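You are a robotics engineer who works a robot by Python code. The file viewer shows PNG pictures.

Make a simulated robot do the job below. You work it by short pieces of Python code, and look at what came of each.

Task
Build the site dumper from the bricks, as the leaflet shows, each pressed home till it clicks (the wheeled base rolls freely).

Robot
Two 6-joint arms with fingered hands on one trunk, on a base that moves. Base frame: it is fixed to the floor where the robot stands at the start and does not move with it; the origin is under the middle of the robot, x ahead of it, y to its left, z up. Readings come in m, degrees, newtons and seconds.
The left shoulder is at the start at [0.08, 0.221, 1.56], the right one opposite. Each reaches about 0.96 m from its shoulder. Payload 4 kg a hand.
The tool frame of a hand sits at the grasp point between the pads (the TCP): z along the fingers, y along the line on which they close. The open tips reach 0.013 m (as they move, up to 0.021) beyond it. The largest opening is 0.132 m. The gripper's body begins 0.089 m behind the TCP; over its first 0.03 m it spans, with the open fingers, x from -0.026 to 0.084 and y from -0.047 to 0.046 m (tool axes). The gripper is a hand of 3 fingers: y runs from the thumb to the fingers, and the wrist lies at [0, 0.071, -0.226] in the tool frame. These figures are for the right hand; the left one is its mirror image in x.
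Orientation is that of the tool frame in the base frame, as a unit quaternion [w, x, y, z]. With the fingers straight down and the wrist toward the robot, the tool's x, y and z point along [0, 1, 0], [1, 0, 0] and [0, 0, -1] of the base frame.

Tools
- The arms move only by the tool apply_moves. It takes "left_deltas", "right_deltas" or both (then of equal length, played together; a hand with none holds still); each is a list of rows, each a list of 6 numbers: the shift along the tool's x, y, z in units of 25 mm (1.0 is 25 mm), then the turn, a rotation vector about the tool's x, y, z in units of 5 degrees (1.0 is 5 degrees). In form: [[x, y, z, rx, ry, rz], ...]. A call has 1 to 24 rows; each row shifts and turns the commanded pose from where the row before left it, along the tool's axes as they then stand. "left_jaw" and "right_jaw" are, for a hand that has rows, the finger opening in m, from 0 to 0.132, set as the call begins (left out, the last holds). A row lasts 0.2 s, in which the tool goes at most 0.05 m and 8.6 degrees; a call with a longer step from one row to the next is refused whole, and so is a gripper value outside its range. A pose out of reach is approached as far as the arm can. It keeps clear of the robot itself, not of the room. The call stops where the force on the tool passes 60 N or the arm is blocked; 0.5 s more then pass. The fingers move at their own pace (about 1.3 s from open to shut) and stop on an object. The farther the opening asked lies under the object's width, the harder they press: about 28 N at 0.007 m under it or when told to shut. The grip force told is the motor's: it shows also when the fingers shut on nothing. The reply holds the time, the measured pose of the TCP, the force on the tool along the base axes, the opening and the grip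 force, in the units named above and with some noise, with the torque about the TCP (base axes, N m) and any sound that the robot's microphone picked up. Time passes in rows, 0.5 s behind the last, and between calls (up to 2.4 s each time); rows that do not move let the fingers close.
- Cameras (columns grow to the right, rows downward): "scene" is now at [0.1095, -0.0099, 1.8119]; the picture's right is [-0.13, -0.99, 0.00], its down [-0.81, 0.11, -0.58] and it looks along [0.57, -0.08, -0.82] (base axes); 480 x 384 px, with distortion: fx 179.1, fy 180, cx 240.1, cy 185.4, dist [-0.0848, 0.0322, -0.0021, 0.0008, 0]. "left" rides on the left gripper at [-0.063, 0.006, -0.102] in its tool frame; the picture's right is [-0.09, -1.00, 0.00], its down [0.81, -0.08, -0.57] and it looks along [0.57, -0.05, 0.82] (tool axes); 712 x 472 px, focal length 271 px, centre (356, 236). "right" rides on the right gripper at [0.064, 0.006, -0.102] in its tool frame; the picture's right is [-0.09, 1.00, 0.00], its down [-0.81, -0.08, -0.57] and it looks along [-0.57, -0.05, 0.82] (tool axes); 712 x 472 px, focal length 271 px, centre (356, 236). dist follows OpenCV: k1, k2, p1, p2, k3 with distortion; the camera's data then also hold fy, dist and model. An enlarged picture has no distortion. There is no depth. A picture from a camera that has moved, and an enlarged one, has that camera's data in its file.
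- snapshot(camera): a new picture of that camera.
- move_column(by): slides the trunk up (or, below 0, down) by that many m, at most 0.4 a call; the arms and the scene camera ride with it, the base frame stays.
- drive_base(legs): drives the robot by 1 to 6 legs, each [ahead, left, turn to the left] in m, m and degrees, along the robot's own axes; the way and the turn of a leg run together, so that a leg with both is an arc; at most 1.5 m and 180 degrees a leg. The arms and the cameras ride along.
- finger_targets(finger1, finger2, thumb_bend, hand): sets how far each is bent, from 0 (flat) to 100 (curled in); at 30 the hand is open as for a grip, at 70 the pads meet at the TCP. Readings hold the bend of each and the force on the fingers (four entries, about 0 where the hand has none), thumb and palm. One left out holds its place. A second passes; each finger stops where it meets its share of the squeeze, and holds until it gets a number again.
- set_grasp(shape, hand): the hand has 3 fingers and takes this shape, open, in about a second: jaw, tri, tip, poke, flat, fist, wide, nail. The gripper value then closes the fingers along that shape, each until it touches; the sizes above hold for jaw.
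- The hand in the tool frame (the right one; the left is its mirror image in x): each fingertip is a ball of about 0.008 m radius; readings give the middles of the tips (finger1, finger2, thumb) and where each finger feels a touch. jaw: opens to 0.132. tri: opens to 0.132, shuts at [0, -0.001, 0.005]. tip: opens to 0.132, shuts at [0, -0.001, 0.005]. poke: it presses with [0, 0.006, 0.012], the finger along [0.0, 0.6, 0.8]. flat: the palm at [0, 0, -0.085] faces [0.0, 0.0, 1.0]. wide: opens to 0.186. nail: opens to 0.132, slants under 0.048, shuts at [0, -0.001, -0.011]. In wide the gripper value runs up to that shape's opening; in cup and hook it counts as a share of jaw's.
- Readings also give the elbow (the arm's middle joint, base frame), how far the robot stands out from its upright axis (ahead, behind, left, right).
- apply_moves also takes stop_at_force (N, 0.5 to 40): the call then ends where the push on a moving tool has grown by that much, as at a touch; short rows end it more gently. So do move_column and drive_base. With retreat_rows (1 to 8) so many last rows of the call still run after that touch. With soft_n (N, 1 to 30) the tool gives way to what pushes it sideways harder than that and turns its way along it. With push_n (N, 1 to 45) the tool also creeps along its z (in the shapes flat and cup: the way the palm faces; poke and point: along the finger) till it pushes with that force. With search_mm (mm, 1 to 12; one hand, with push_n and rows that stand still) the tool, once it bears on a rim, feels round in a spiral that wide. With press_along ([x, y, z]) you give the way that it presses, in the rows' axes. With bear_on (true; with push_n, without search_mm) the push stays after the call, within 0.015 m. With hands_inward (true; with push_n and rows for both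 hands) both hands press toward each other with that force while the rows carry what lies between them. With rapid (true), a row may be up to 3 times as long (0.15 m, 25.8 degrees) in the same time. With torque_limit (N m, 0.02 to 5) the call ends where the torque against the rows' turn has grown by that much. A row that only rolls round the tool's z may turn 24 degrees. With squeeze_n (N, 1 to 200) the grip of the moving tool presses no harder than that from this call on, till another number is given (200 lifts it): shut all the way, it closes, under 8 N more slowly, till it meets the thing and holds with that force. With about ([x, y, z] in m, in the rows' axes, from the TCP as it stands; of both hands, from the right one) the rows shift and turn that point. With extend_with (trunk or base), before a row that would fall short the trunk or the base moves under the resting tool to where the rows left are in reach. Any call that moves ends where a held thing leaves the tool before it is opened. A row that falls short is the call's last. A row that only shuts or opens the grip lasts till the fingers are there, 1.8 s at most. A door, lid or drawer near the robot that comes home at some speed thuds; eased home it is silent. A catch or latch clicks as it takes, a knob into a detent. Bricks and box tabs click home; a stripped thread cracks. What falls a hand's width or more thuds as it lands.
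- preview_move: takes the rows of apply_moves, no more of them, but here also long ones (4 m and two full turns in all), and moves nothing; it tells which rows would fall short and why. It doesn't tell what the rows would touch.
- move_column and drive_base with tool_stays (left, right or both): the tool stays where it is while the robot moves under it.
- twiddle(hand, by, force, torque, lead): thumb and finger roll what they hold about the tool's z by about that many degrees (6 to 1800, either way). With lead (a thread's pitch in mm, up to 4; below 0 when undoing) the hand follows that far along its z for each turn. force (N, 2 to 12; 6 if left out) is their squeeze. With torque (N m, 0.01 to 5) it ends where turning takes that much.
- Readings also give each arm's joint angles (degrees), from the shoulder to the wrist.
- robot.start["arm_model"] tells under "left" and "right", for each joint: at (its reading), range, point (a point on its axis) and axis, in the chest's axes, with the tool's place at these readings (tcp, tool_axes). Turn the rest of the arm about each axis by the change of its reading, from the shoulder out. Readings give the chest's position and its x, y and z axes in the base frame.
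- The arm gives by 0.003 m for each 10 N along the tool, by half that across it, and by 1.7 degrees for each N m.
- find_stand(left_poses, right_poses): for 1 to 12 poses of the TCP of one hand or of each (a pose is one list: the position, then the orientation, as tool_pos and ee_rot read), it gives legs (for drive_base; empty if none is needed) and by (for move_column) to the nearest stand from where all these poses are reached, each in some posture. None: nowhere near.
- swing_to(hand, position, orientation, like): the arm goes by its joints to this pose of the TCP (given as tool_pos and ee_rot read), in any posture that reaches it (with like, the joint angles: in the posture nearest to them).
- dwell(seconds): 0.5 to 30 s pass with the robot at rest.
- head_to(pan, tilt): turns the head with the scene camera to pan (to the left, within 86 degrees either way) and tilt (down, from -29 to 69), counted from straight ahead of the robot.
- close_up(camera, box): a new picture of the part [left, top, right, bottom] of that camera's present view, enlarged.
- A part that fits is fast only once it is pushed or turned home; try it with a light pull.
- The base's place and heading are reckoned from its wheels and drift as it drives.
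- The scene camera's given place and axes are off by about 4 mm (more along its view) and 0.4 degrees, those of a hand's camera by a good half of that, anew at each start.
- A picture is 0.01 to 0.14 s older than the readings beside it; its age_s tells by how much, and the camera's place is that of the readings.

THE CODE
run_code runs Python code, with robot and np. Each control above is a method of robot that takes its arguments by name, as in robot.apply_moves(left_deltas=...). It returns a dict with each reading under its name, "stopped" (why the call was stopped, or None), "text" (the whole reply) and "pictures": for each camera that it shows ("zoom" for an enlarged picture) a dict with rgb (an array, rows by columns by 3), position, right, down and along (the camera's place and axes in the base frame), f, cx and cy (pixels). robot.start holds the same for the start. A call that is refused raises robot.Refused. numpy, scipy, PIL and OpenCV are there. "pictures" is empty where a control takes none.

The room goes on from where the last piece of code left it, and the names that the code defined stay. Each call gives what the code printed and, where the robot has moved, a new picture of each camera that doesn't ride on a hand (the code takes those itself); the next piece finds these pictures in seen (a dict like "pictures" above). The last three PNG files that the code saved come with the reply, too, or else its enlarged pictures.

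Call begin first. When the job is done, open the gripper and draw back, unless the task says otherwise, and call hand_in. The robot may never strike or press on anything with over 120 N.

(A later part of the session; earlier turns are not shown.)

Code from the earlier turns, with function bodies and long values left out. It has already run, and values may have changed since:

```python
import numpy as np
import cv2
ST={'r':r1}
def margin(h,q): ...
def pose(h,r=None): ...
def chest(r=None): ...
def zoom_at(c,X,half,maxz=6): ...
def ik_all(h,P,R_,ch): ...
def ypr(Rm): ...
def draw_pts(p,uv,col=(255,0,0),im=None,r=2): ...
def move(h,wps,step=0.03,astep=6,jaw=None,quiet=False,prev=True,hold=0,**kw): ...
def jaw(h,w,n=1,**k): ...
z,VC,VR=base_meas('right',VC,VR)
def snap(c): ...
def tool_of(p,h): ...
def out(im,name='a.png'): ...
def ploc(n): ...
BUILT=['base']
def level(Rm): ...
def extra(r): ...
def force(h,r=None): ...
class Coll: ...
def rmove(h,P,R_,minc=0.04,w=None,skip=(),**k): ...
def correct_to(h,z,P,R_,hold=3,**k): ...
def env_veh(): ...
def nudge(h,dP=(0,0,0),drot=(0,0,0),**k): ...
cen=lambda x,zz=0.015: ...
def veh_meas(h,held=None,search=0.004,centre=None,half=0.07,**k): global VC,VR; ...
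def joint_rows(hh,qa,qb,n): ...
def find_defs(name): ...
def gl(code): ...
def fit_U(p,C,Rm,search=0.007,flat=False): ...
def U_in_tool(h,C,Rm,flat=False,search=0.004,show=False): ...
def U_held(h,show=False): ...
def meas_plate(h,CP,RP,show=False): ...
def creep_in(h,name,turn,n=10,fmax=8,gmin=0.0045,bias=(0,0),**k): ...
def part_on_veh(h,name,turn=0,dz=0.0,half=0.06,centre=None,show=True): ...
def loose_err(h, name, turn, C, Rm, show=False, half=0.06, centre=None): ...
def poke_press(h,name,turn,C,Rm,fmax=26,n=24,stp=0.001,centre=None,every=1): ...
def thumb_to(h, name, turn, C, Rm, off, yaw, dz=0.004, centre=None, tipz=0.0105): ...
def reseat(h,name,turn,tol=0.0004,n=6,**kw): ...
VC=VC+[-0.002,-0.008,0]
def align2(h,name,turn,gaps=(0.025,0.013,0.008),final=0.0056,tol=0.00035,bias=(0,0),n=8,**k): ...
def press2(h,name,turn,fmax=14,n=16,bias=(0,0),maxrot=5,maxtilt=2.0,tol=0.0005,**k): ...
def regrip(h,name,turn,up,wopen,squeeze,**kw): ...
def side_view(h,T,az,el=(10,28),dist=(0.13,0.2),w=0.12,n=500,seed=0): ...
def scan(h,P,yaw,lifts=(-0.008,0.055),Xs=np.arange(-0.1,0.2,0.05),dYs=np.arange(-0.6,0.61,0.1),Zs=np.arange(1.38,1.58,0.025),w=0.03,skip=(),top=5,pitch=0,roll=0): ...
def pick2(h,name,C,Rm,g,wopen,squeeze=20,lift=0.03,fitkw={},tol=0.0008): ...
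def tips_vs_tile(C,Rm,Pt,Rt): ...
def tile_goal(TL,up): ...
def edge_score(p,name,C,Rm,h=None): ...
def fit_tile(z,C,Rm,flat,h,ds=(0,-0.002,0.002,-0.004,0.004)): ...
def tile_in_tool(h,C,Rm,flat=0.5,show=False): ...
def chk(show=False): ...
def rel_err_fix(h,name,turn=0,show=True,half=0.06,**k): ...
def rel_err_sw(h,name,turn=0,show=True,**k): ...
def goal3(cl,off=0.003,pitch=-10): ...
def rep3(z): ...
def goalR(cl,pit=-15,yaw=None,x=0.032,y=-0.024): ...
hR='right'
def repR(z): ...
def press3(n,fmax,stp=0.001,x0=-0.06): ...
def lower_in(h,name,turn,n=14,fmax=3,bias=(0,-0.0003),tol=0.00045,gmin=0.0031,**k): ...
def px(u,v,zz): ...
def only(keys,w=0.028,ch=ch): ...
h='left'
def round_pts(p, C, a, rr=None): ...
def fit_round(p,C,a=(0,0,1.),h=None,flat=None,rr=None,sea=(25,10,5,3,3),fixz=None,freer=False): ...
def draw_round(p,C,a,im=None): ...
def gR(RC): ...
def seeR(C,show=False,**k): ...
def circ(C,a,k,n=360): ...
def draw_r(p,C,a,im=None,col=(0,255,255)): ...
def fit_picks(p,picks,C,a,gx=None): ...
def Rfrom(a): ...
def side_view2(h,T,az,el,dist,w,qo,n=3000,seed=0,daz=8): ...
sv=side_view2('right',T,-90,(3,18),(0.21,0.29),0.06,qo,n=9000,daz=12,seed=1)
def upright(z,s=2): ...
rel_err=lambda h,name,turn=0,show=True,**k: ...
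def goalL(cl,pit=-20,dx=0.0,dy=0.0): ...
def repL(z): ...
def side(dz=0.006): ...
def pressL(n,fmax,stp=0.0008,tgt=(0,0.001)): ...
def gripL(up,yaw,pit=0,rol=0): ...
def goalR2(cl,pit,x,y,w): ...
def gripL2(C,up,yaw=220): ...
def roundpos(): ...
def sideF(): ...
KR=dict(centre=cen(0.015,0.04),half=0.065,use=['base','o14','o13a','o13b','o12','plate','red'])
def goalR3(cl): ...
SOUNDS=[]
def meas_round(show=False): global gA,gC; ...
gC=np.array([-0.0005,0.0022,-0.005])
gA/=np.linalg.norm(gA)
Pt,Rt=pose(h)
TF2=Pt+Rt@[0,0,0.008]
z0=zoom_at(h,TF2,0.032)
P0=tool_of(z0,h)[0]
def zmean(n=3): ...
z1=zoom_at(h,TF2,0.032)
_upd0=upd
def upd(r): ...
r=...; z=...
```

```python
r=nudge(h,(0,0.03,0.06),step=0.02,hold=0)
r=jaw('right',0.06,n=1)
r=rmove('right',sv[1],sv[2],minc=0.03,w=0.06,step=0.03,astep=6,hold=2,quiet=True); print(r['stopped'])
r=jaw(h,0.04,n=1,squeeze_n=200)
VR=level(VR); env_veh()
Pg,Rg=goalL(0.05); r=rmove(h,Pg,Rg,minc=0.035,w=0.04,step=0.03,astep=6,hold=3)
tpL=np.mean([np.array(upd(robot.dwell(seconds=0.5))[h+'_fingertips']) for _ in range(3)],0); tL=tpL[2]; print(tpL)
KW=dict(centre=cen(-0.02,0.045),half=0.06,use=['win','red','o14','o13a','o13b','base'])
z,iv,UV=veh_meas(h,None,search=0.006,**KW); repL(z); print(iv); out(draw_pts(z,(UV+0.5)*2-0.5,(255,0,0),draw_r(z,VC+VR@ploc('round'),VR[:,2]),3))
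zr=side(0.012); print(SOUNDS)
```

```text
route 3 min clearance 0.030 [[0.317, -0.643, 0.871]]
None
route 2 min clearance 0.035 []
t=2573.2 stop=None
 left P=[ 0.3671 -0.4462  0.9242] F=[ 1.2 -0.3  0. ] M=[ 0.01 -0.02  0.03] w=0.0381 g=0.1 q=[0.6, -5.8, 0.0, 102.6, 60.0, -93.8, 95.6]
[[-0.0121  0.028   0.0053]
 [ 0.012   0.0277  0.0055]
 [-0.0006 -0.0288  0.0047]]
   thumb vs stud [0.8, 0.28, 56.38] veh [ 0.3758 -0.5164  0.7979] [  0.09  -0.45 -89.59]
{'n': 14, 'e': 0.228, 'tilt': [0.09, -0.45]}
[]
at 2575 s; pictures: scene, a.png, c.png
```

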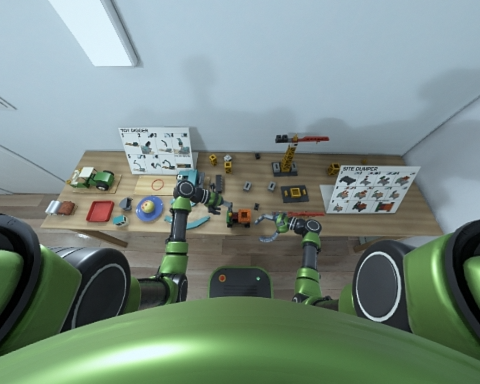

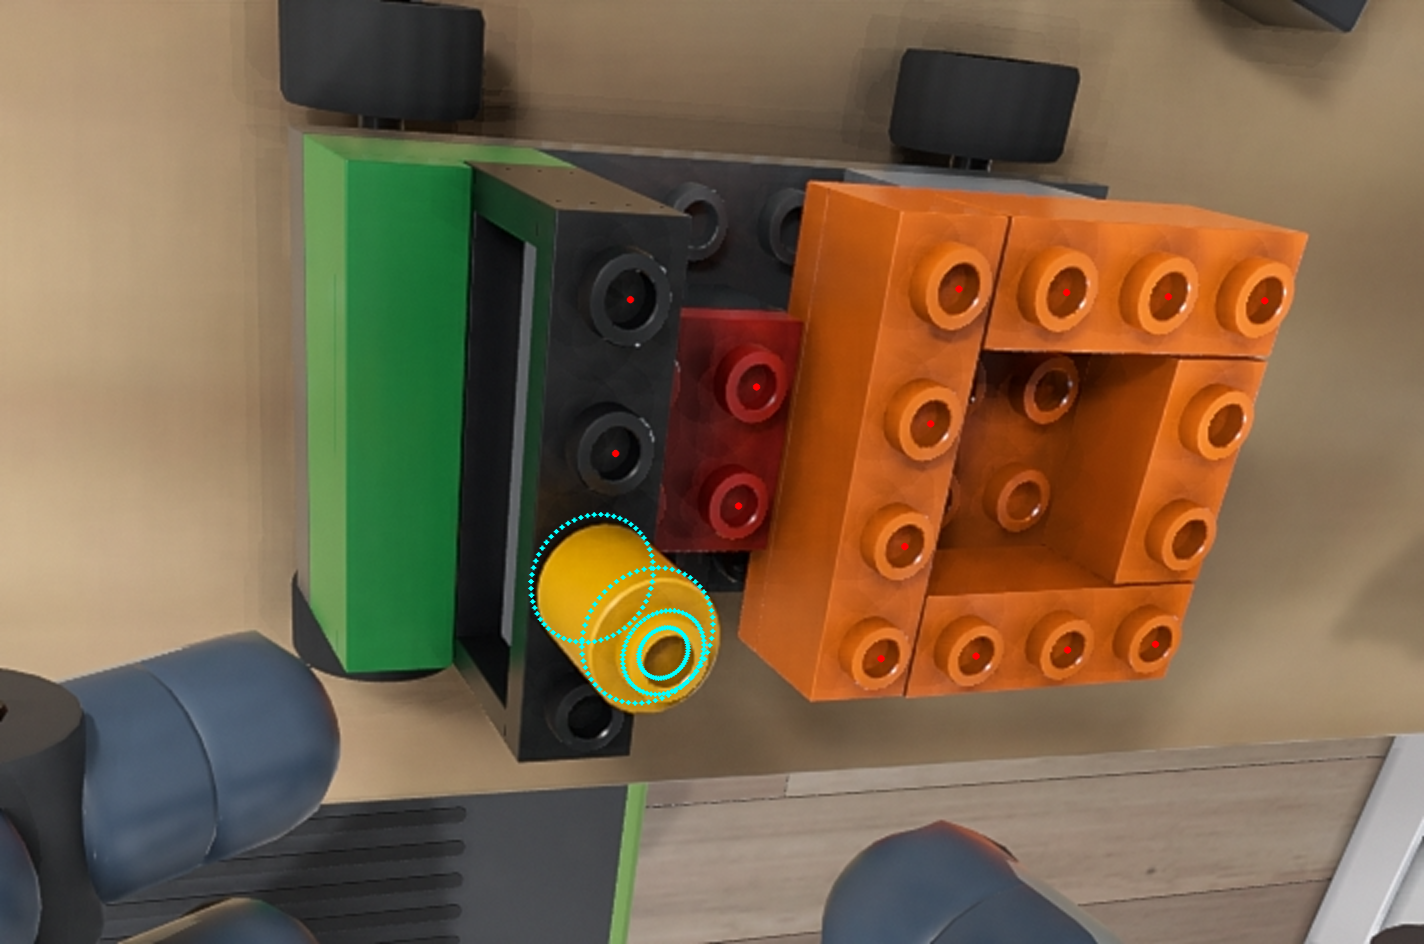

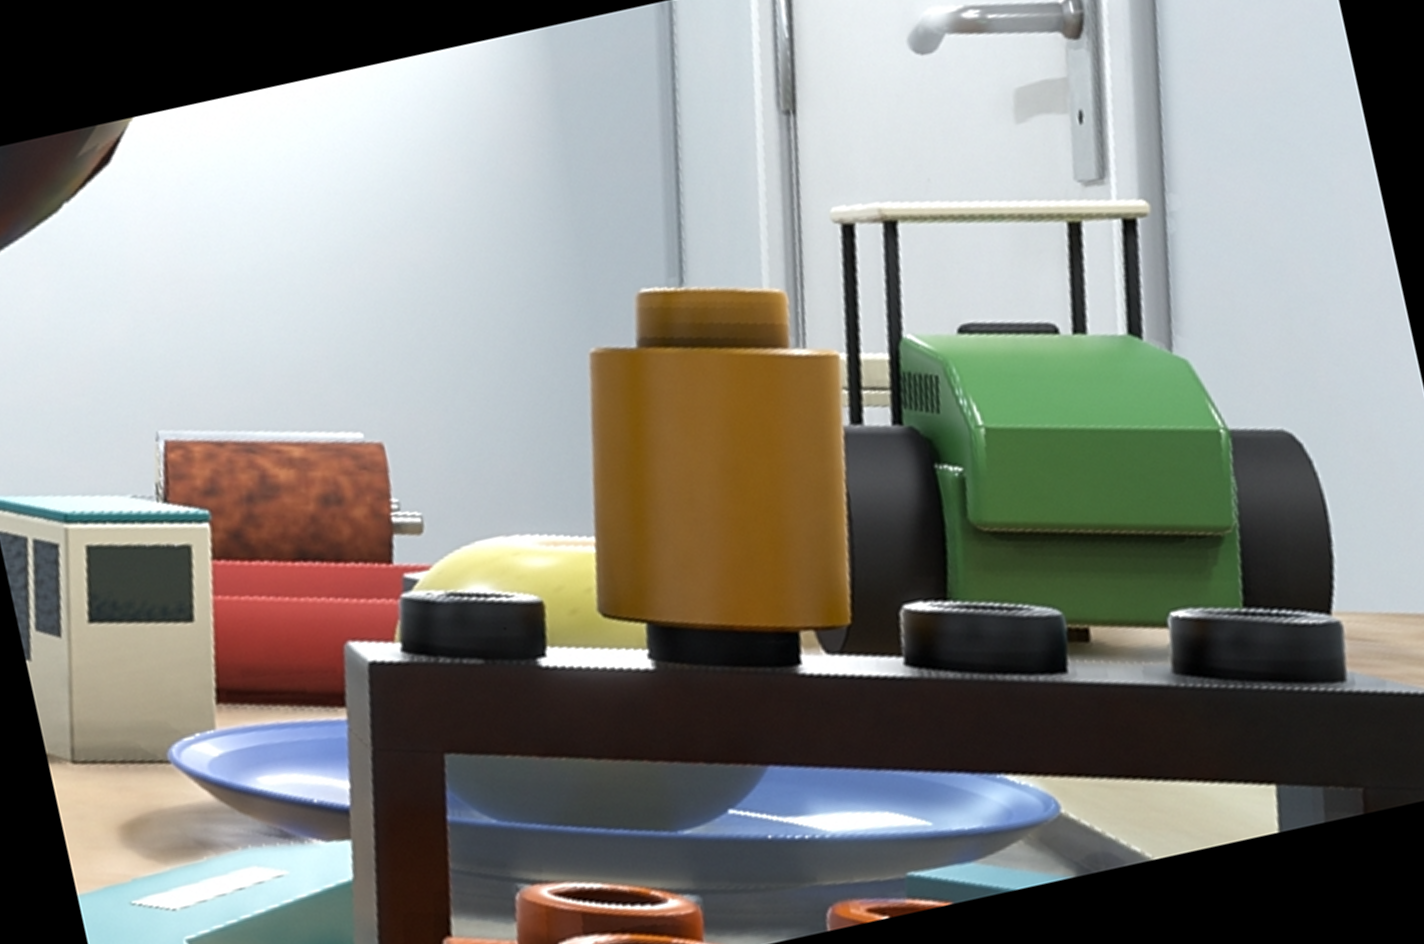

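```python
for cl in (0.025,0.012,0.007,0.0055):
    z,iv,UV=veh_meas(h,None,**KW); repL(z)
    Pg,Rg=goalL(cl,dx=-0.0004,dy=0.0007); r=correct_to(h,z,Pg,Rg,step=0.004,stop_at_force=2)
    if r['stopped']: print(r['stopped']); break
z,iv,UV=veh_meas(h,None,**KW); repL(z); out(draw_pts(z,(UV+0.5)*2-0.5,(255,0,0),draw_r(z,VC+VR@ploc('round')+[0,0,0.0027],VR[:,2]),3))
zr=side(0.006); print(SOUNDS)
```

```text
thumb vs stud [0.79, 0.28, 56.36] veh [ 0.3758 -0.5164  0.7979] [  0.09  -0.44 -89.59]
   thumb vs stud [-1.18, 0.32, 33.22] veh [ 0.3772 -0.5158  0.7968] [  0.29  -0.31 -89.53]
   thumb vs stud [-0.65, 0.72, 19.35] veh [ 0.3766 -0.5155  0.7979] [  0.23  -0.35 -89.52]
   thumb vs stud [-0.62, 1.6, 14.47] veh [ 0.3766 -0.5161  0.7978] [  0.17  -0.26 -89.43]
   thumb vs stud [-0.4, 0.27, 13.1] veh [ 0.3766 -0.5149  0.7958] [  0.19  -0.23 -89.53]
[]
at 2581 s; pictures: scene, a.png, c.png
```

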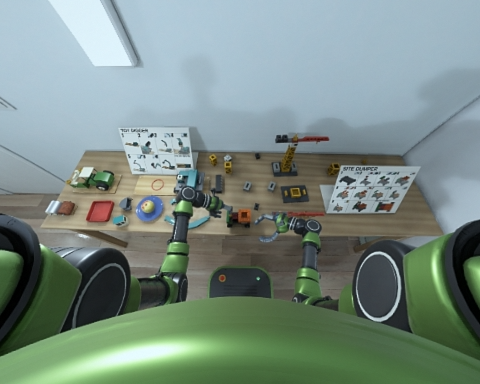

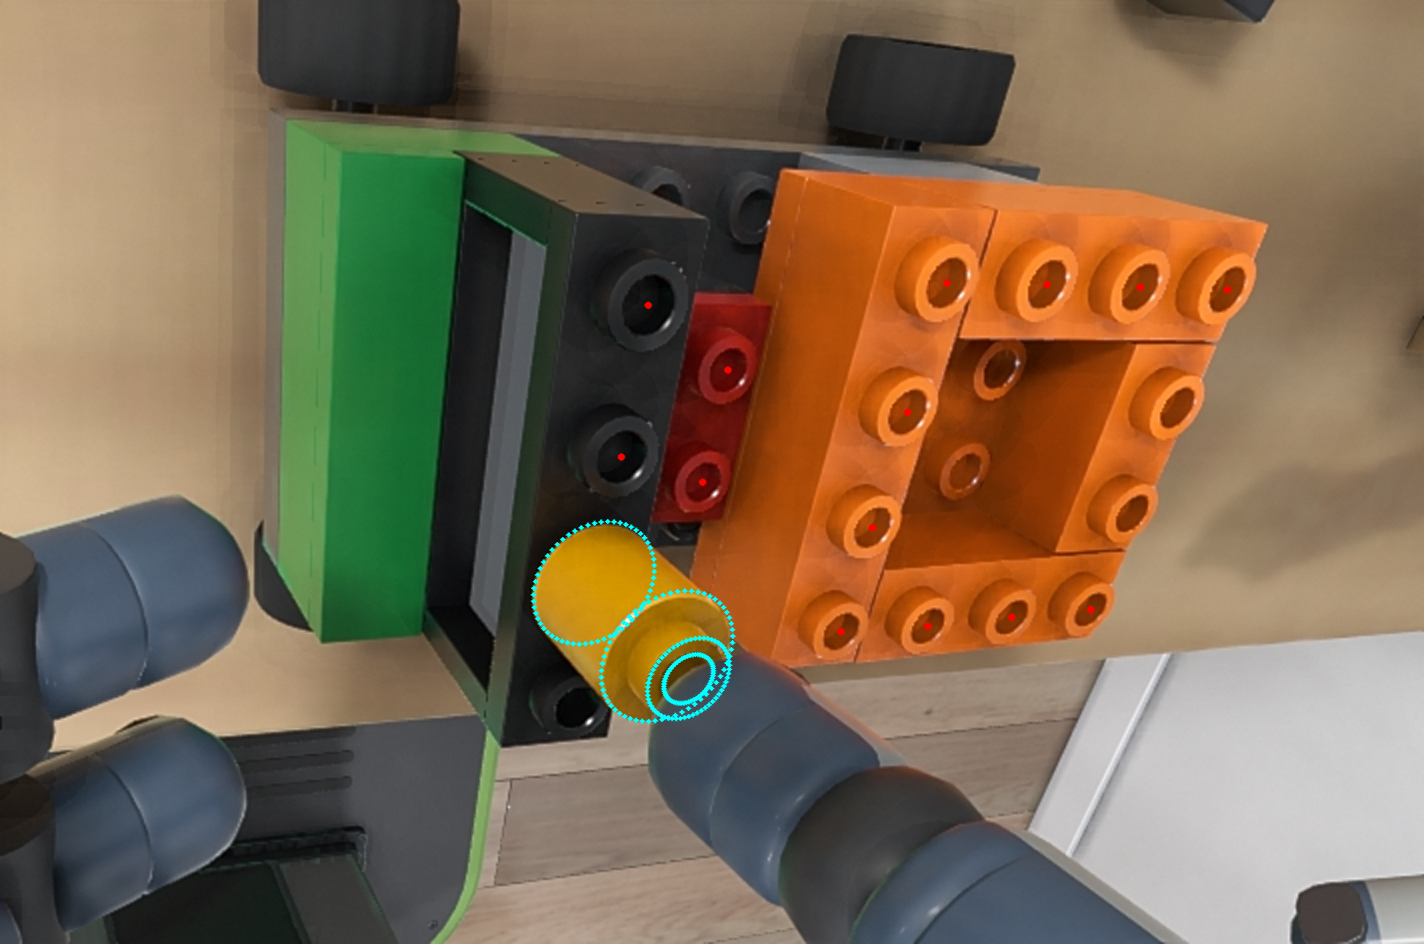

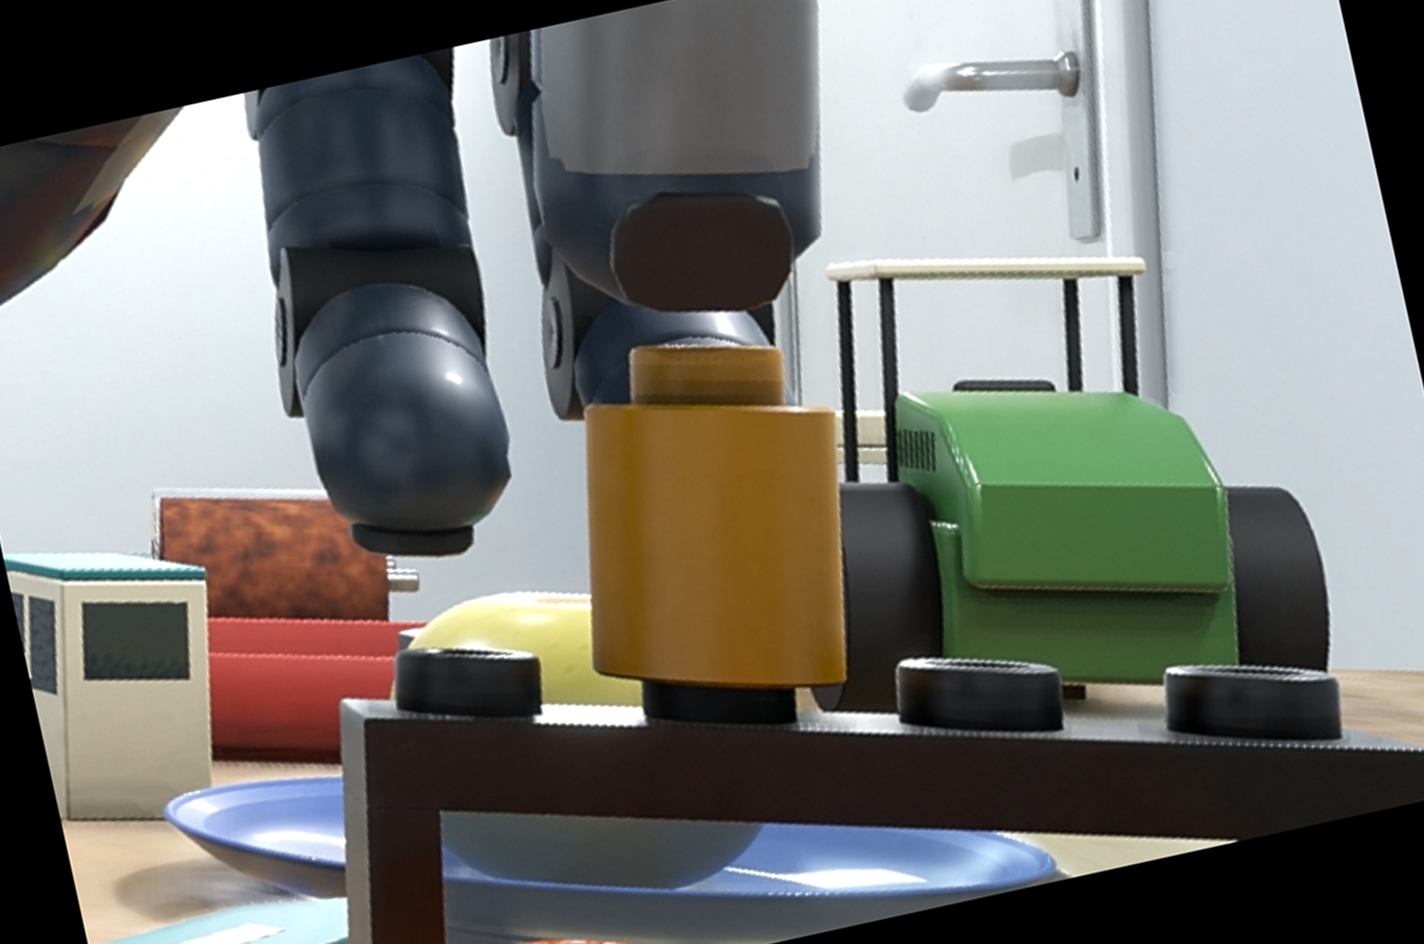

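```python
def pressL2(n,fmax,stp=0.0008,tgt=(-0.0004,0.0017),zfree=0.0112):
    n0=len(SOUNDS); z,iv,UV=veh_meas(h,None,**KW); X=repL(z); F=force(h); ft=0
    for i in range(n):
        le=X[:2]-np.array(tgt); d=np.array([0,0,-stp])
        if ft<0.4 and X[2]>zfree and np.linalg.norm(le)>0.00065: d=VR@np.r_[-le*0.55,0]; d[2]=0
        r=nudge(h,d,hold=3); F=force(h); ft=r[h+'_finger forces'][4]; print(i,(d*1000).round(1),F.round(1),ft,end=' ')
        z,iv,UV=veh_meas(h,None,**KW); X=repL(z)
        if F[2]>fmax or len(SOUNDS)>n0 or iv['n']<4 or np.abs(ypr(VR)[:2]).max()>1.5 or np.linalg.norm(X[:2]-tgt)>0.0025: break
    out(draw_pts(z,(UV+0.5)*2-0.5,(255,0,0),draw_r(z,VC+VR@ploc('round'),VR[:,2]),3)); side()
pressL2(26,7.5); print(SOUNDS)
```

```text
thumb vs stud [-0.39, 0.27, 13.08] veh [ 0.3766 -0.5149  0.7958] [  0.2   -0.23 -89.53]
0 [0.8 0.  0. ] [ 0.3 -0.1  0.5] 0.1    thumb vs stud [-0.39, 1.07, 13.99] veh [ 0.3757 -0.5165  0.7977] [  0.1   -0.29 -89.57]
1 [ 0.   0.  -0.8] [-0.2 -0.1  0. ] 0.0    thumb vs stud [-0.36, 0.87, 13.91] veh [ 0.3758 -0.5165  0.7978] [  0.11  -0.26 -89.59]
2 [0.5 0.  0. ] [-0.4 -0.5  0. ] 0.0    thumb vs stud [-0.31, 1.8, 14.37] veh [ 0.3766 -0.5148  0.7984] [  0.16  -0.21 -89.45]
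3 [ 0.   0.  -0.8] [ 0.   0.  -0.6] 0.0    thumb vs stud [-0.26, 1.72, 13.87] veh [ 0.3766 -0.5148  0.7984] [  0.15  -0.23 -89.44]
4 [ 0.   0.  -0.8] [ 0.9  0.1 -0.1] 0.1    thumb vs stud [-0.24, 0.59, 12.26] veh [ 0.3762 -0.5147  0.796 ] [  0.2   -0.15 -89.31]
5 [0.6 0.1 0. ] [ 0.  -0.5  0. ] 0.0    thumb vs stud [-0.15, 1.53, 11.67] veh [ 0.377  -0.5164  0.7971] [  0.28  -0.37 -89.52]
6 [ 0.   0.  -0.8] [-0.2 -0.1  0.5] 0.3    thumb vs stud [-0.11, 2.36, 10.22] veh [ 0.3767 -0.5163  0.7964] [  0.12  -0.35 -89.57]
7 [ 0.   0.  -0.8] [ 0.5 -0.3 -0.1] 0.8    thumb vs stud [-0.31, 2.44, 9.58] veh [ 0.377  -0.5161  0.7976] [  0.13  -0.24 -89.46]
8 [ 0.   0.  -0.8] [-0.2 -0.3  2.4] 2.5    thumb vs stud [-0.44, 2.49, 8.95] veh [ 0.3775 -0.5165  0.7966] [  0.18  -0.26 -89.46]
9 [ 0.   0.  -0.8] [0.  0.3 1.8] 1.5    thumb vs stud [-0.09, 2.44, 8.3] veh [ 0.3775 -0.5161  0.7968] [  0.17  -0.27 -89.46]
10 [ 0.   0.  -0.8] [ 0.2 -0.2  3.6] 2.4    thumb vs stud [0.07, 2.43, 8.99] veh [ 0.3775 -0.5159  0.7966] [  0.18  -0.29 -89.44]
11 [ 0.   0.  -0.8] [-0.1  1.   0.9] 1.1    thumb vs stud [3.24, 2.53, 6.83] veh [ 0.3765 -0.5133  0.7974] [  0.28  -0.2  -89.48]
[]
at 2593 s; pictures: scene, a.png, c.png
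```

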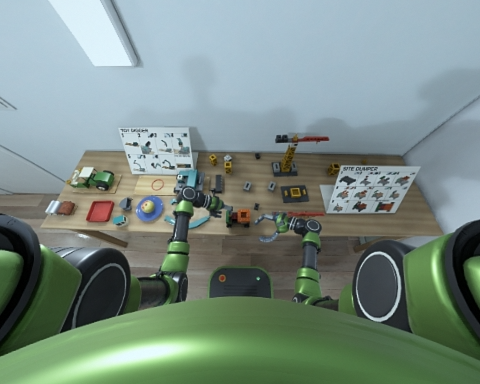

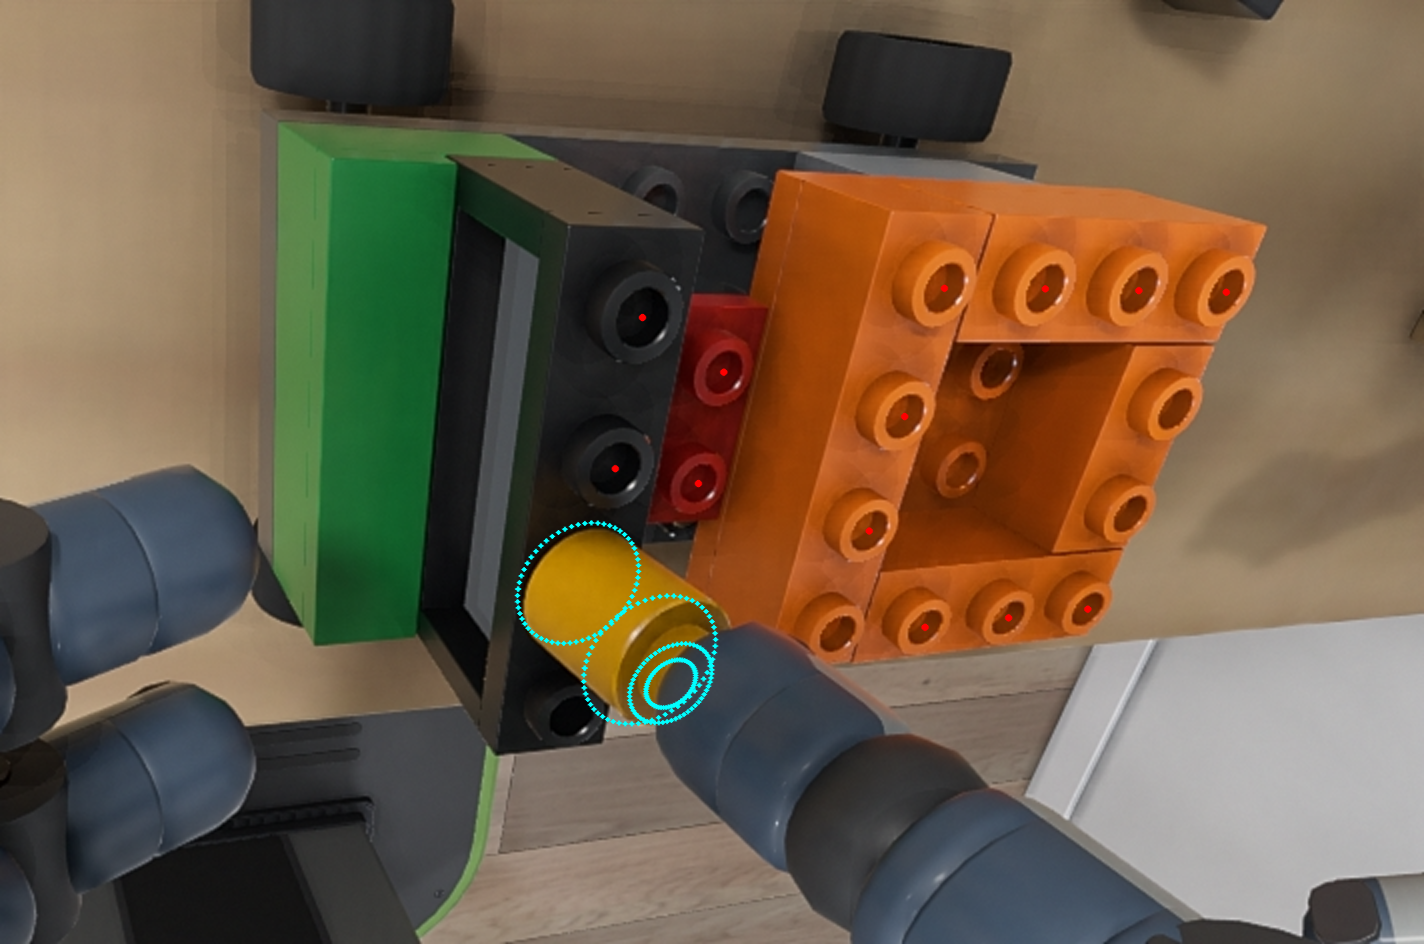

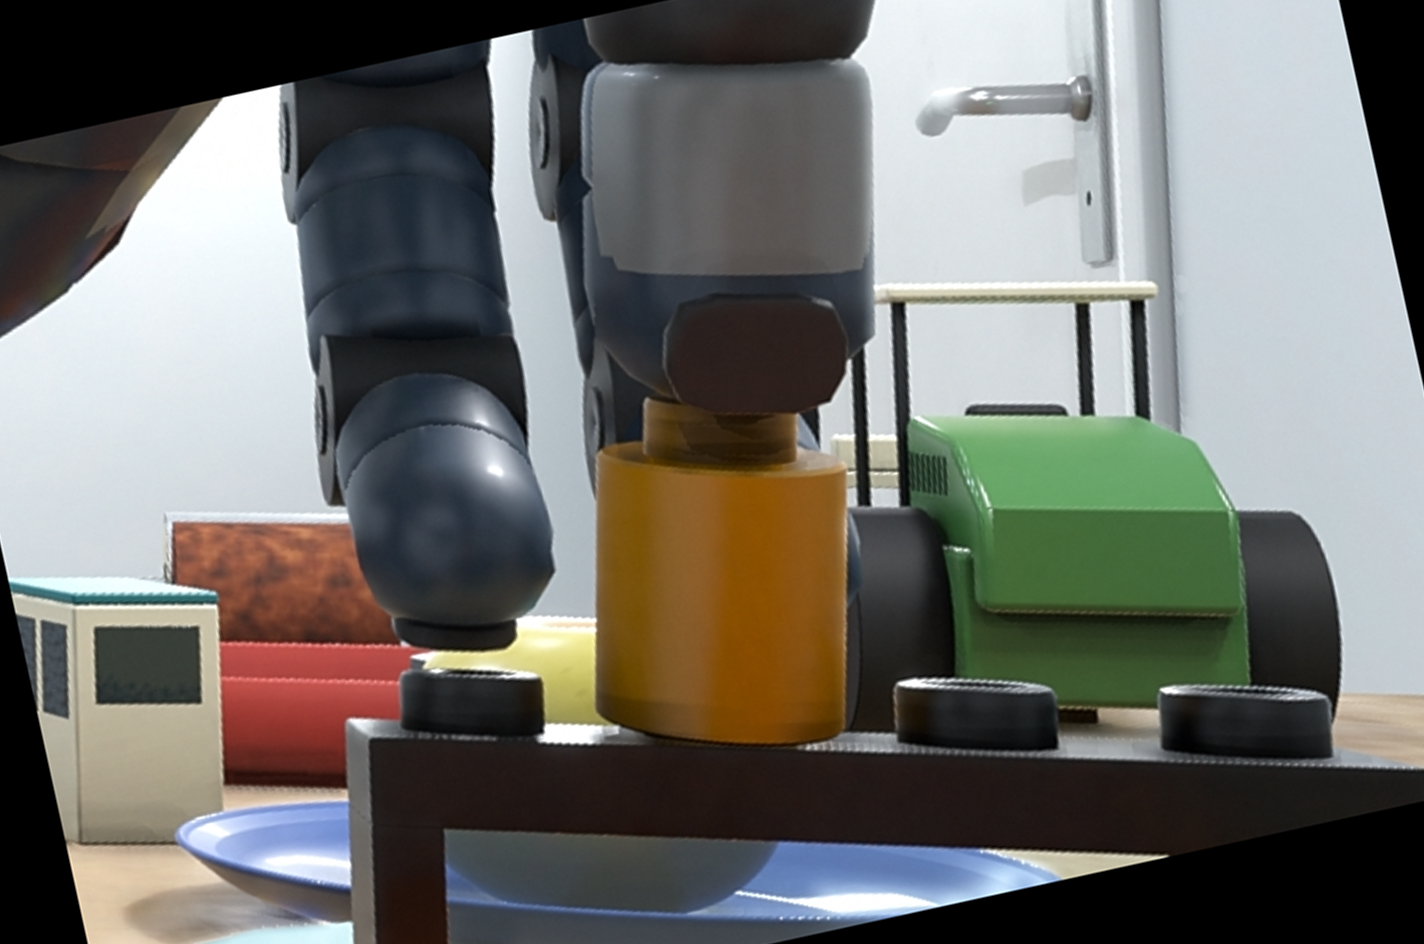

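```python
r=nudge(h,(0,0,0.005),step=0.001,hold=3); print(force(h).round(1),r[h+'_finger forces'])
r=nudge(h,(0,0,0.006),step=0.002,hold=3)
z,iv,UV=veh_meas(h,None,**KW); X=repL(z)
def round_state(guess_i=0.003,guess_z=0.001,show=True):
    z,iv,UV=veh_meas(h,None,**KW); Pt,Rt=tool_of(z,h)
    a0=VR@np.array([guess_i/0.0236,0,1.]); a0/=np.linalg.norm(a0); C0=VC+VR@(ploc('round')+[guess_i,0,guess_z]); gc,ga=Rt.T@(C0-Pt),Rt.T@a0; Vt=(Rt.T@(VC-Pt),Rt.T@VR)
    z2=zoom_at(h,C0,0.022); P2,R2=tool_of(z2,h); C1,a1,info=fit_round(z2,P2+R2@gc,R2@ga,h=h,sea=(16,8,4,3))
    c=Vt[1].T@(R2.T@(C1-P2)-Vt[0])-ploc('round'); a=Vt[1].T@(R2.T@a1); print('round top',(c*1000).round(2),'axis',a.round(3),'bottom',((c-a*0.0236+[0,0,0.0236])*1000).round(2),info['n0'],info['n1'],info['e'])
    if show: out(draw_r(z2,C1,a1),'b.png')
    return c,a
c,a=round_state(); side(0.01); print(SOUNDS)
```

```text
[-0.2 -0.1  0.6] [0.0, 0.0, 0.0, 0.0, 0.0, 0.0]
   thumb vs stud [2.99, 3.24, 17.36] veh [ 0.3761 -0.512   0.7983] [  0.23  -0.22 -89.53]
round top [2.52 0.49 1.17] axis [0.114 0.036 0.993] bottom [-0.16 -0.35  1.34] 61 19 0.068
[]
at 2596 s; pictures: scene, b.png, c.png
```

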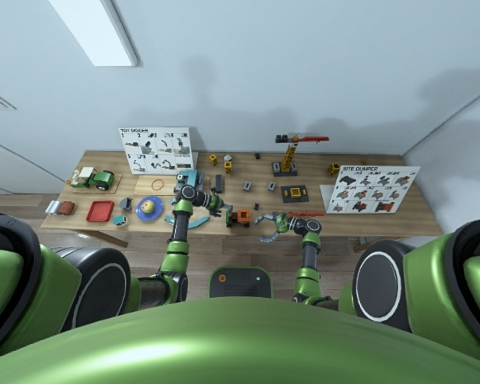

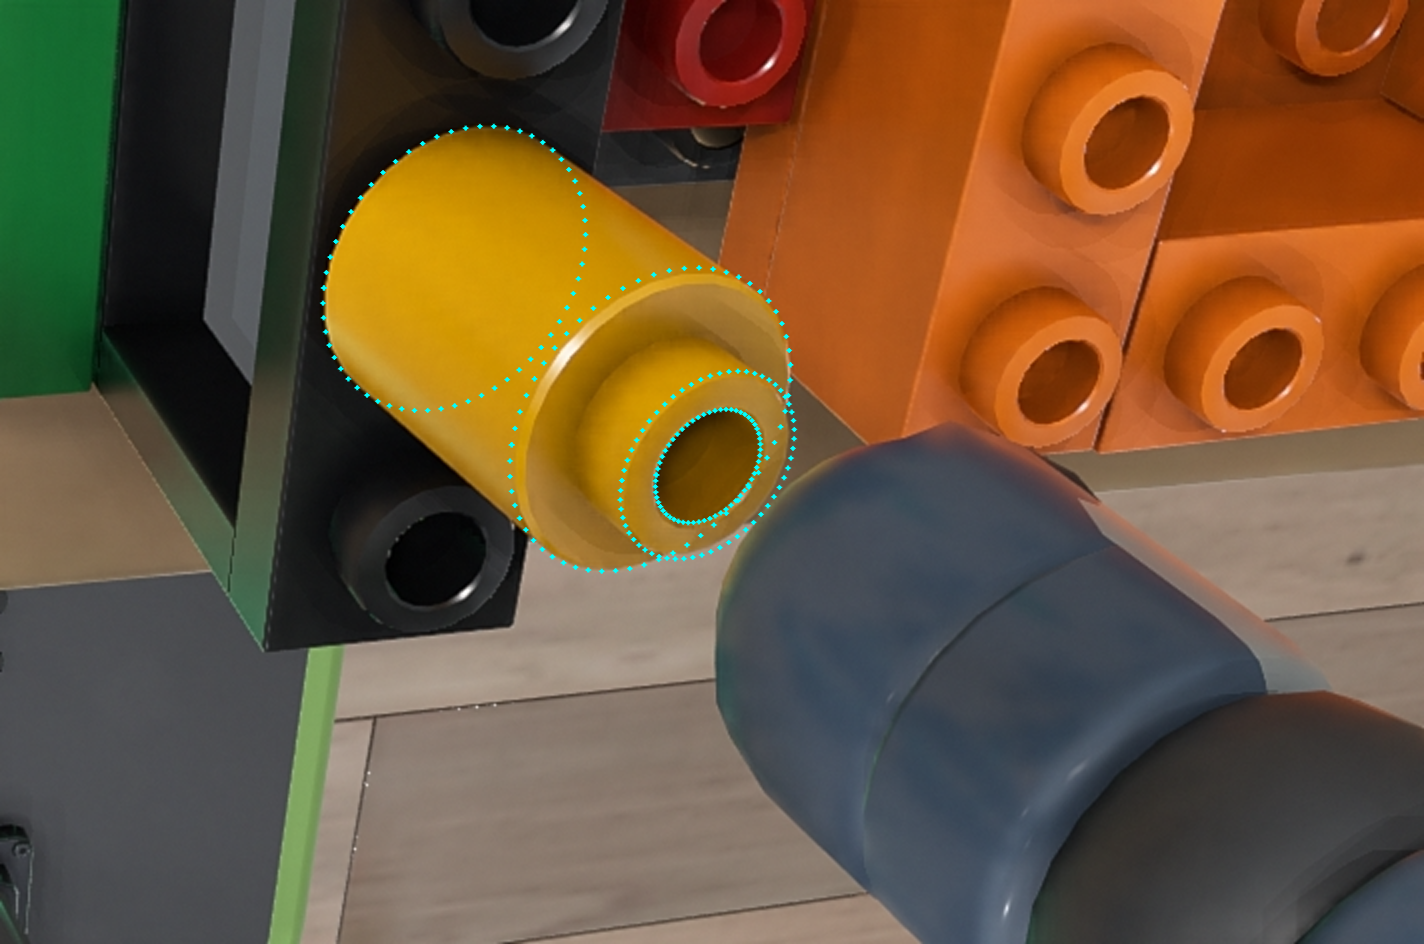

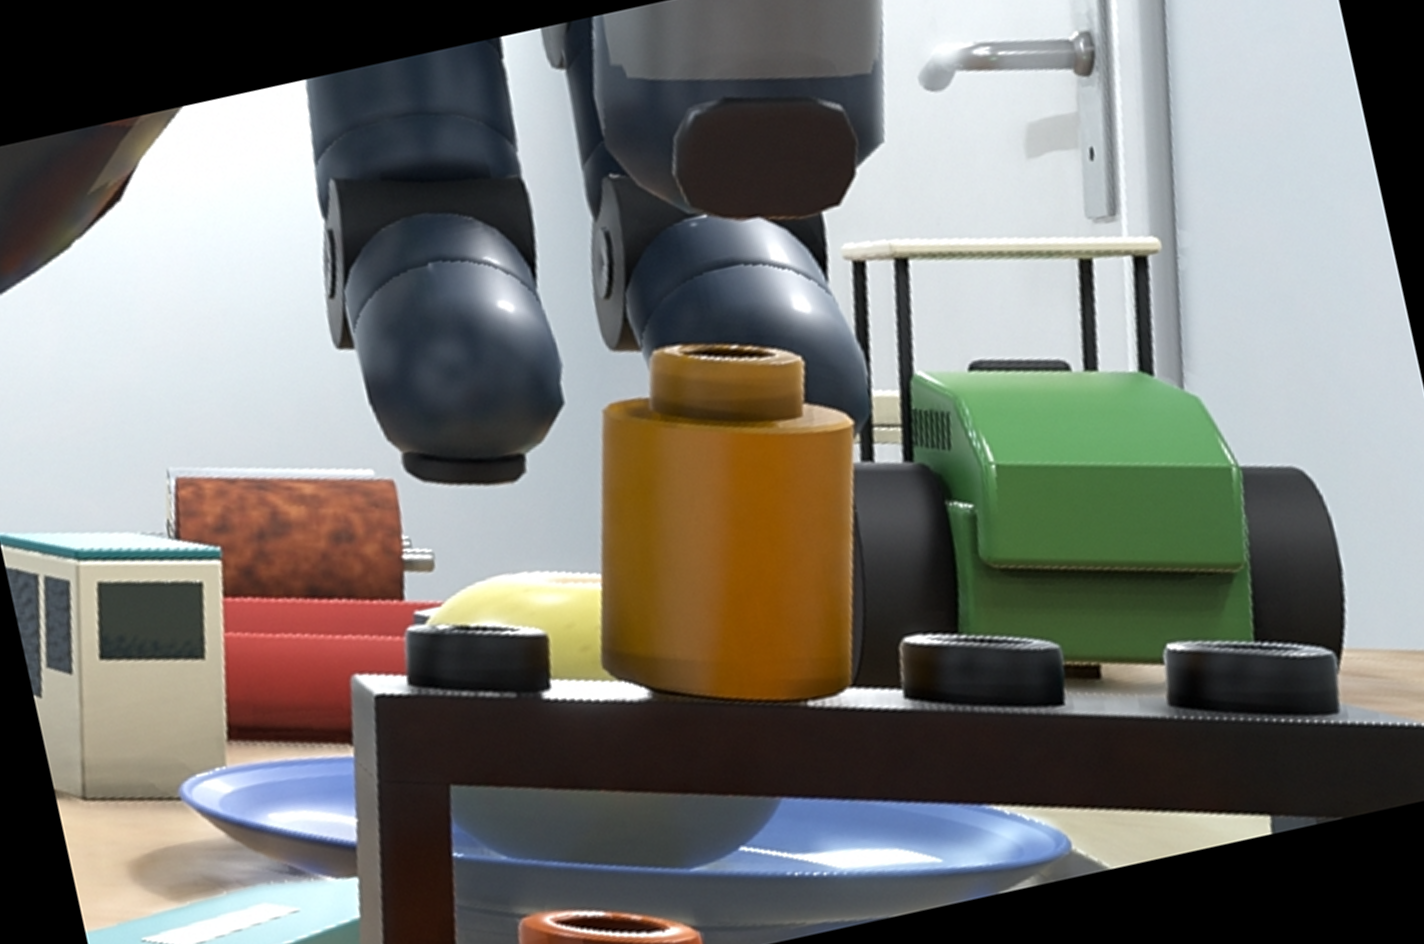

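```python
Pg,Rg=goalL(0.014,pit=-36,dx=0.0008,dy=0.0018); q=ik_all(h,Pg,Rg,chest()); print(q.round(0),margin(h,q),Coll(h,0.04,('v_round',))(q,True))
Pg0,Rg0=goalL(0.02,pit=-20,dx=0.002,dy=0.002); Pg1,Rg1=goalL(0.02,pit=-28,dx=0.001,dy=0.002); Pg2,Rg2=goalL(0.02,pit=-36,dx=0.001,dy=0.002)
r=move(h,[(Pg0,Rg0),(Pg1,Rg1),(Pg2,Rg2)],step=0.005,astep=2,hold=3,stop_at_force=2)
for cl in (0.010,0.006,0.004):
    z,iv,UV=veh_meas(h,None,**KW); repL(z); print(iv)
    Pg,Rg=goalL(cl,pit=-36,dx=0.0008,dy=0.0018); r=correct_to(h,z,Pg,Rg,step=0.004,stop_at_force=2)
    if r['stopped']: print(r['stopped']); break
z,iv,UV=veh_meas(h,None,**KW); repL(z); out(draw_pts(z,(UV+0.5)*2-0.5,(255,0,0),draw_r(z,VC+VR@(ploc('round')+c),VR@a),3))
zr=side(0.006); print(SOUNDS)
```

```text
[  8.  -3.   0.  85.  75. -96.  80.] 19.4239230618453 (0.034, 'v_win', 'tip', 0.117, 0.203)
t=2598.9 stop=None
 left P=[ 0.3682 -0.4462  0.89  ] F=[ 0.3 -0.7  0.5] M=[-0.03  0.02  0.02] w=0.0402 g=0.0 q=[8.4, -3.6, 0.0, 86.7, 74.9, -95.9, 81.4]
   thumb vs stud [0.73, 2.48, 29.2] veh [ 0.3765 -0.5114  0.7971] [  0.19  -0.19 -89.58]
{'n': 12, 'e': 0.18, 'tilt': [0.19, -0.19]}
   thumb vs stud [0.66, 1.24, 17.29] veh [ 0.3769 -0.5128  0.7969] [  0.3   -0.21 -89.35]
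{'n': 12, 'e': 0.162, 'tilt': [0.3, -0.21]}
   thumb vs stud [0.82, 1.68, 14.28] veh [ 0.3761 -0.5117  0.7974] [  0.31  -0.28 -89.49]
{'n': 11, 'e': 0.154, 'tilt': [0.31, -0.28]}
   thumb vs stud [0.76, 1.65, 12.12] veh [ 0.3767 -0.5127  0.7987] [  0.31  -0.19 -89.45]
[]
at 2602 s; pictures: scene, a.png, c.png
```

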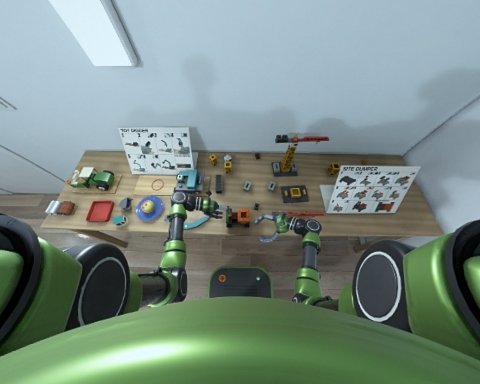

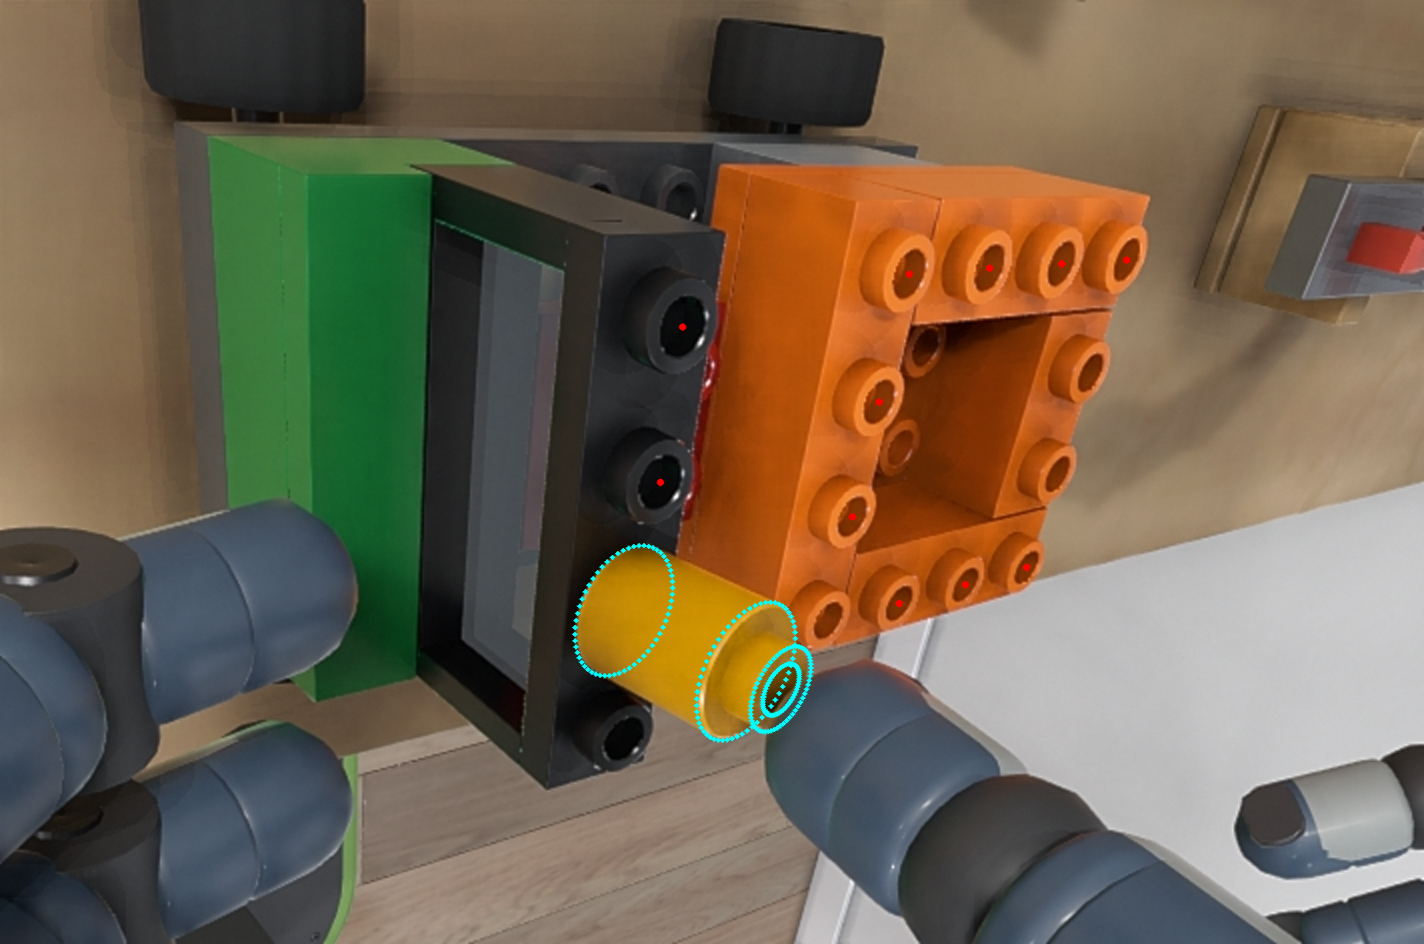

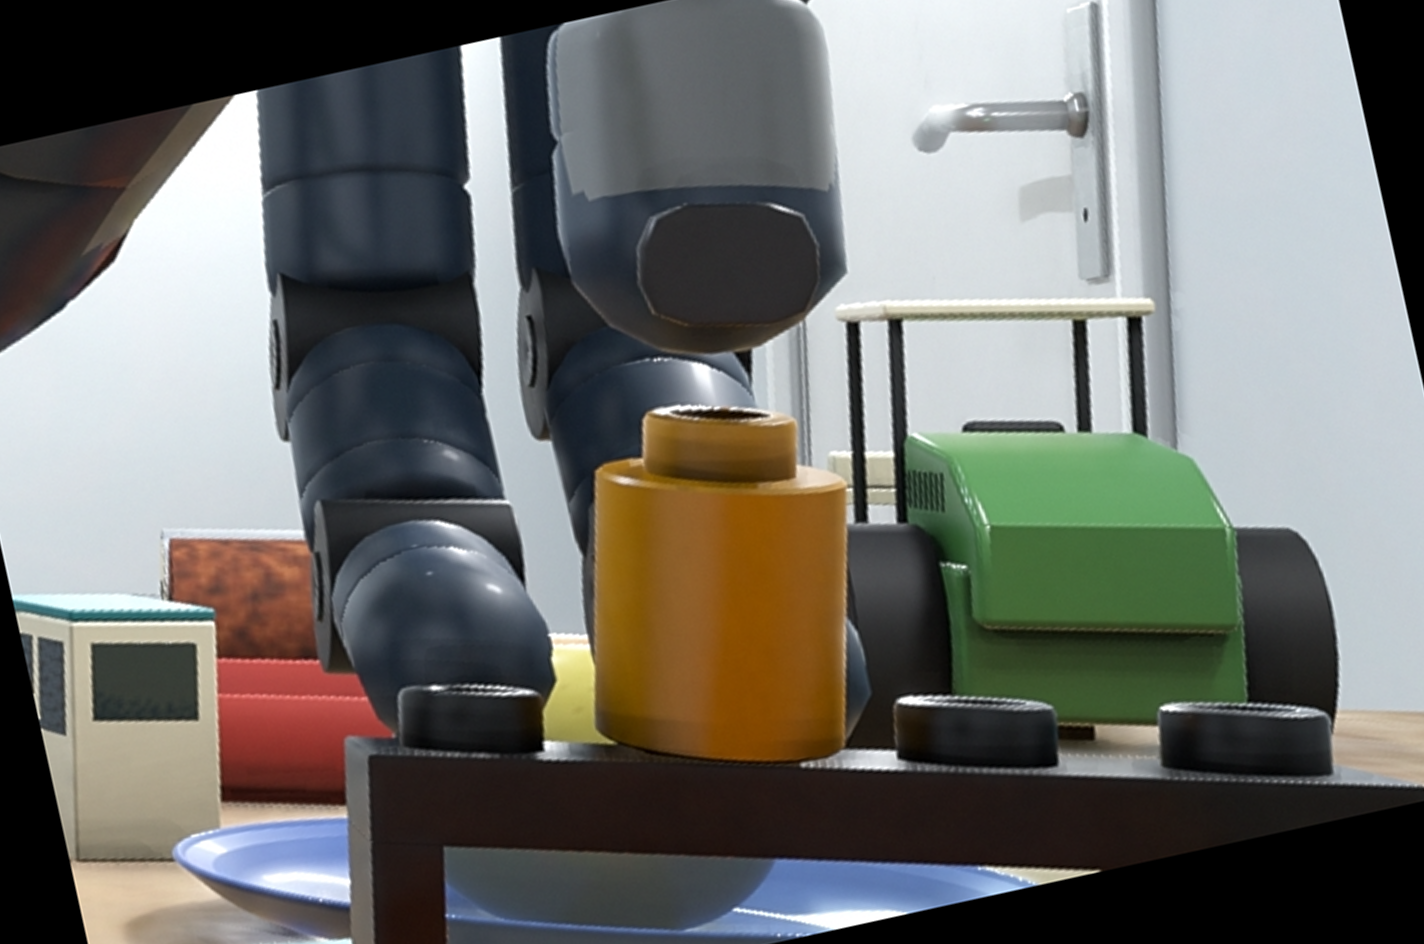

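```python
def pressL3(n,fmax,stp=0.0007,tgt=(0.0006,0.0021),zfree=0.009,lim=0.003):
    n0=len(SOUNDS); z,iv,UV=veh_meas(h,None,**KW); X=repL(z); ft=ST['r'][h+'_finger forces'][4]
    for i in range(n):
        le=X[:2]-np.array(tgt); d=np.array([0,0,-stp])
        if ft<0.3 and X[2]>zfree and np.linalg.norm(le)>0.0007: d=VR@np.r_[-le*0.55,0]; d[2]=0
        r=nudge(h,d,hold=3); F=force(h); ft=r[h+'_finger forces'][4]; print(i,(d*1000).round(1),F.round(1),ft,end=' ')
        z,iv,UV=veh_meas(h,None,**KW); X=repL(z)
        if max(F[2],ft)>fmax or len(SOUNDS)>n0 or iv['n']<4 or np.abs(ypr(VR)[:2]).max()>1.5 or X[0]>0.0025 or X[0]<-0.0045 or abs(X[1]-tgt[1])>0.002: break
    out(draw_pts(z,(UV+0.5)*2-0.5,(255,0,0),draw_r(z,VC+VR@ploc('round'),VR[:,2]),3)); side()
pressL3(24,8); print(SOUNDS)
```

```text
thumb vs stud [0.75, 1.66, 12.13] veh [ 0.3767 -0.5127  0.7987] [  0.31  -0.19 -89.45]
0 [ 0.   0.  -0.7] [ 0.4 -0.3  0.7] 0.1    thumb vs stud [0.87, 2.45, 11.4] veh [ 0.3768 -0.5106  0.7981] [  0.3   -0.15 -89.44]
1 [ 0.   0.  -0.7] [-0.  -0.1 -1.2] 0.0    thumb vs stud [0.77, 2.36, 10.98] veh [ 0.3768 -0.5108  0.798 ] [  0.3   -0.19 -89.45]
2 [ 0.   0.  -0.7] [-0.3  0.7  0.9] 0.1    thumb vs stud [0.85, 2.29, 9.28] veh [ 0.3769 -0.5123  0.7983] [  0.24  -0.16 -89.37]
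3 [ 0.   0.  -0.7] [ 0.2 -0.7 -0.4] 0.0    thumb vs stud [0.79, 1.25, 8.81] veh [ 0.3767 -0.5116  0.7971] [  0.28  -0.24 -89.41]
4 [ 0.   0.  -0.7] [-0.7  0.4  0.2] 0.2    thumb vs stud [1.59, 1.84, 7.96] veh [ 0.3769 -0.5114  0.7971] [  0.37  -0.04 -89.4 ]
5 [ 0.   0.  -0.7] [-0.2 -0.3  0.2] 0.6    thumb vs stud [1.78, 1.59, 7.3] veh [ 0.377  -0.5111  0.7973] [  0.41   0.   -89.38]
6 [ 0.   0.  -0.7] [-0.5  0.1  0.9] 1.4    thumb vs stud [1.81, 1.64, 7.09] veh [ 0.3767 -0.511   0.7962] [  0.3   -0.08 -89.48]
7 [ 0.   0.  -0.7] [-0.8 -0.9  2.4] 2.7    thumb vs stud [0.88, 2.37, 6.12] veh [ 0.3772 -0.5117  0.7974] [  0.43  -0.12 -89.4 ]
   *** 2611.1 heard: click
8 [ 0.   0.  -0.7] [-0.3  0.3  3.1] 2.8    thumb vs stud [-1.88, 1.41, 5.52] veh [ 0.3773 -0.5146  0.7979] [  0.23  -0.13 -89.38]
[(2611.1, 'heard: click')]
at 2611 s; pictures: scene, a.png, c.png
```

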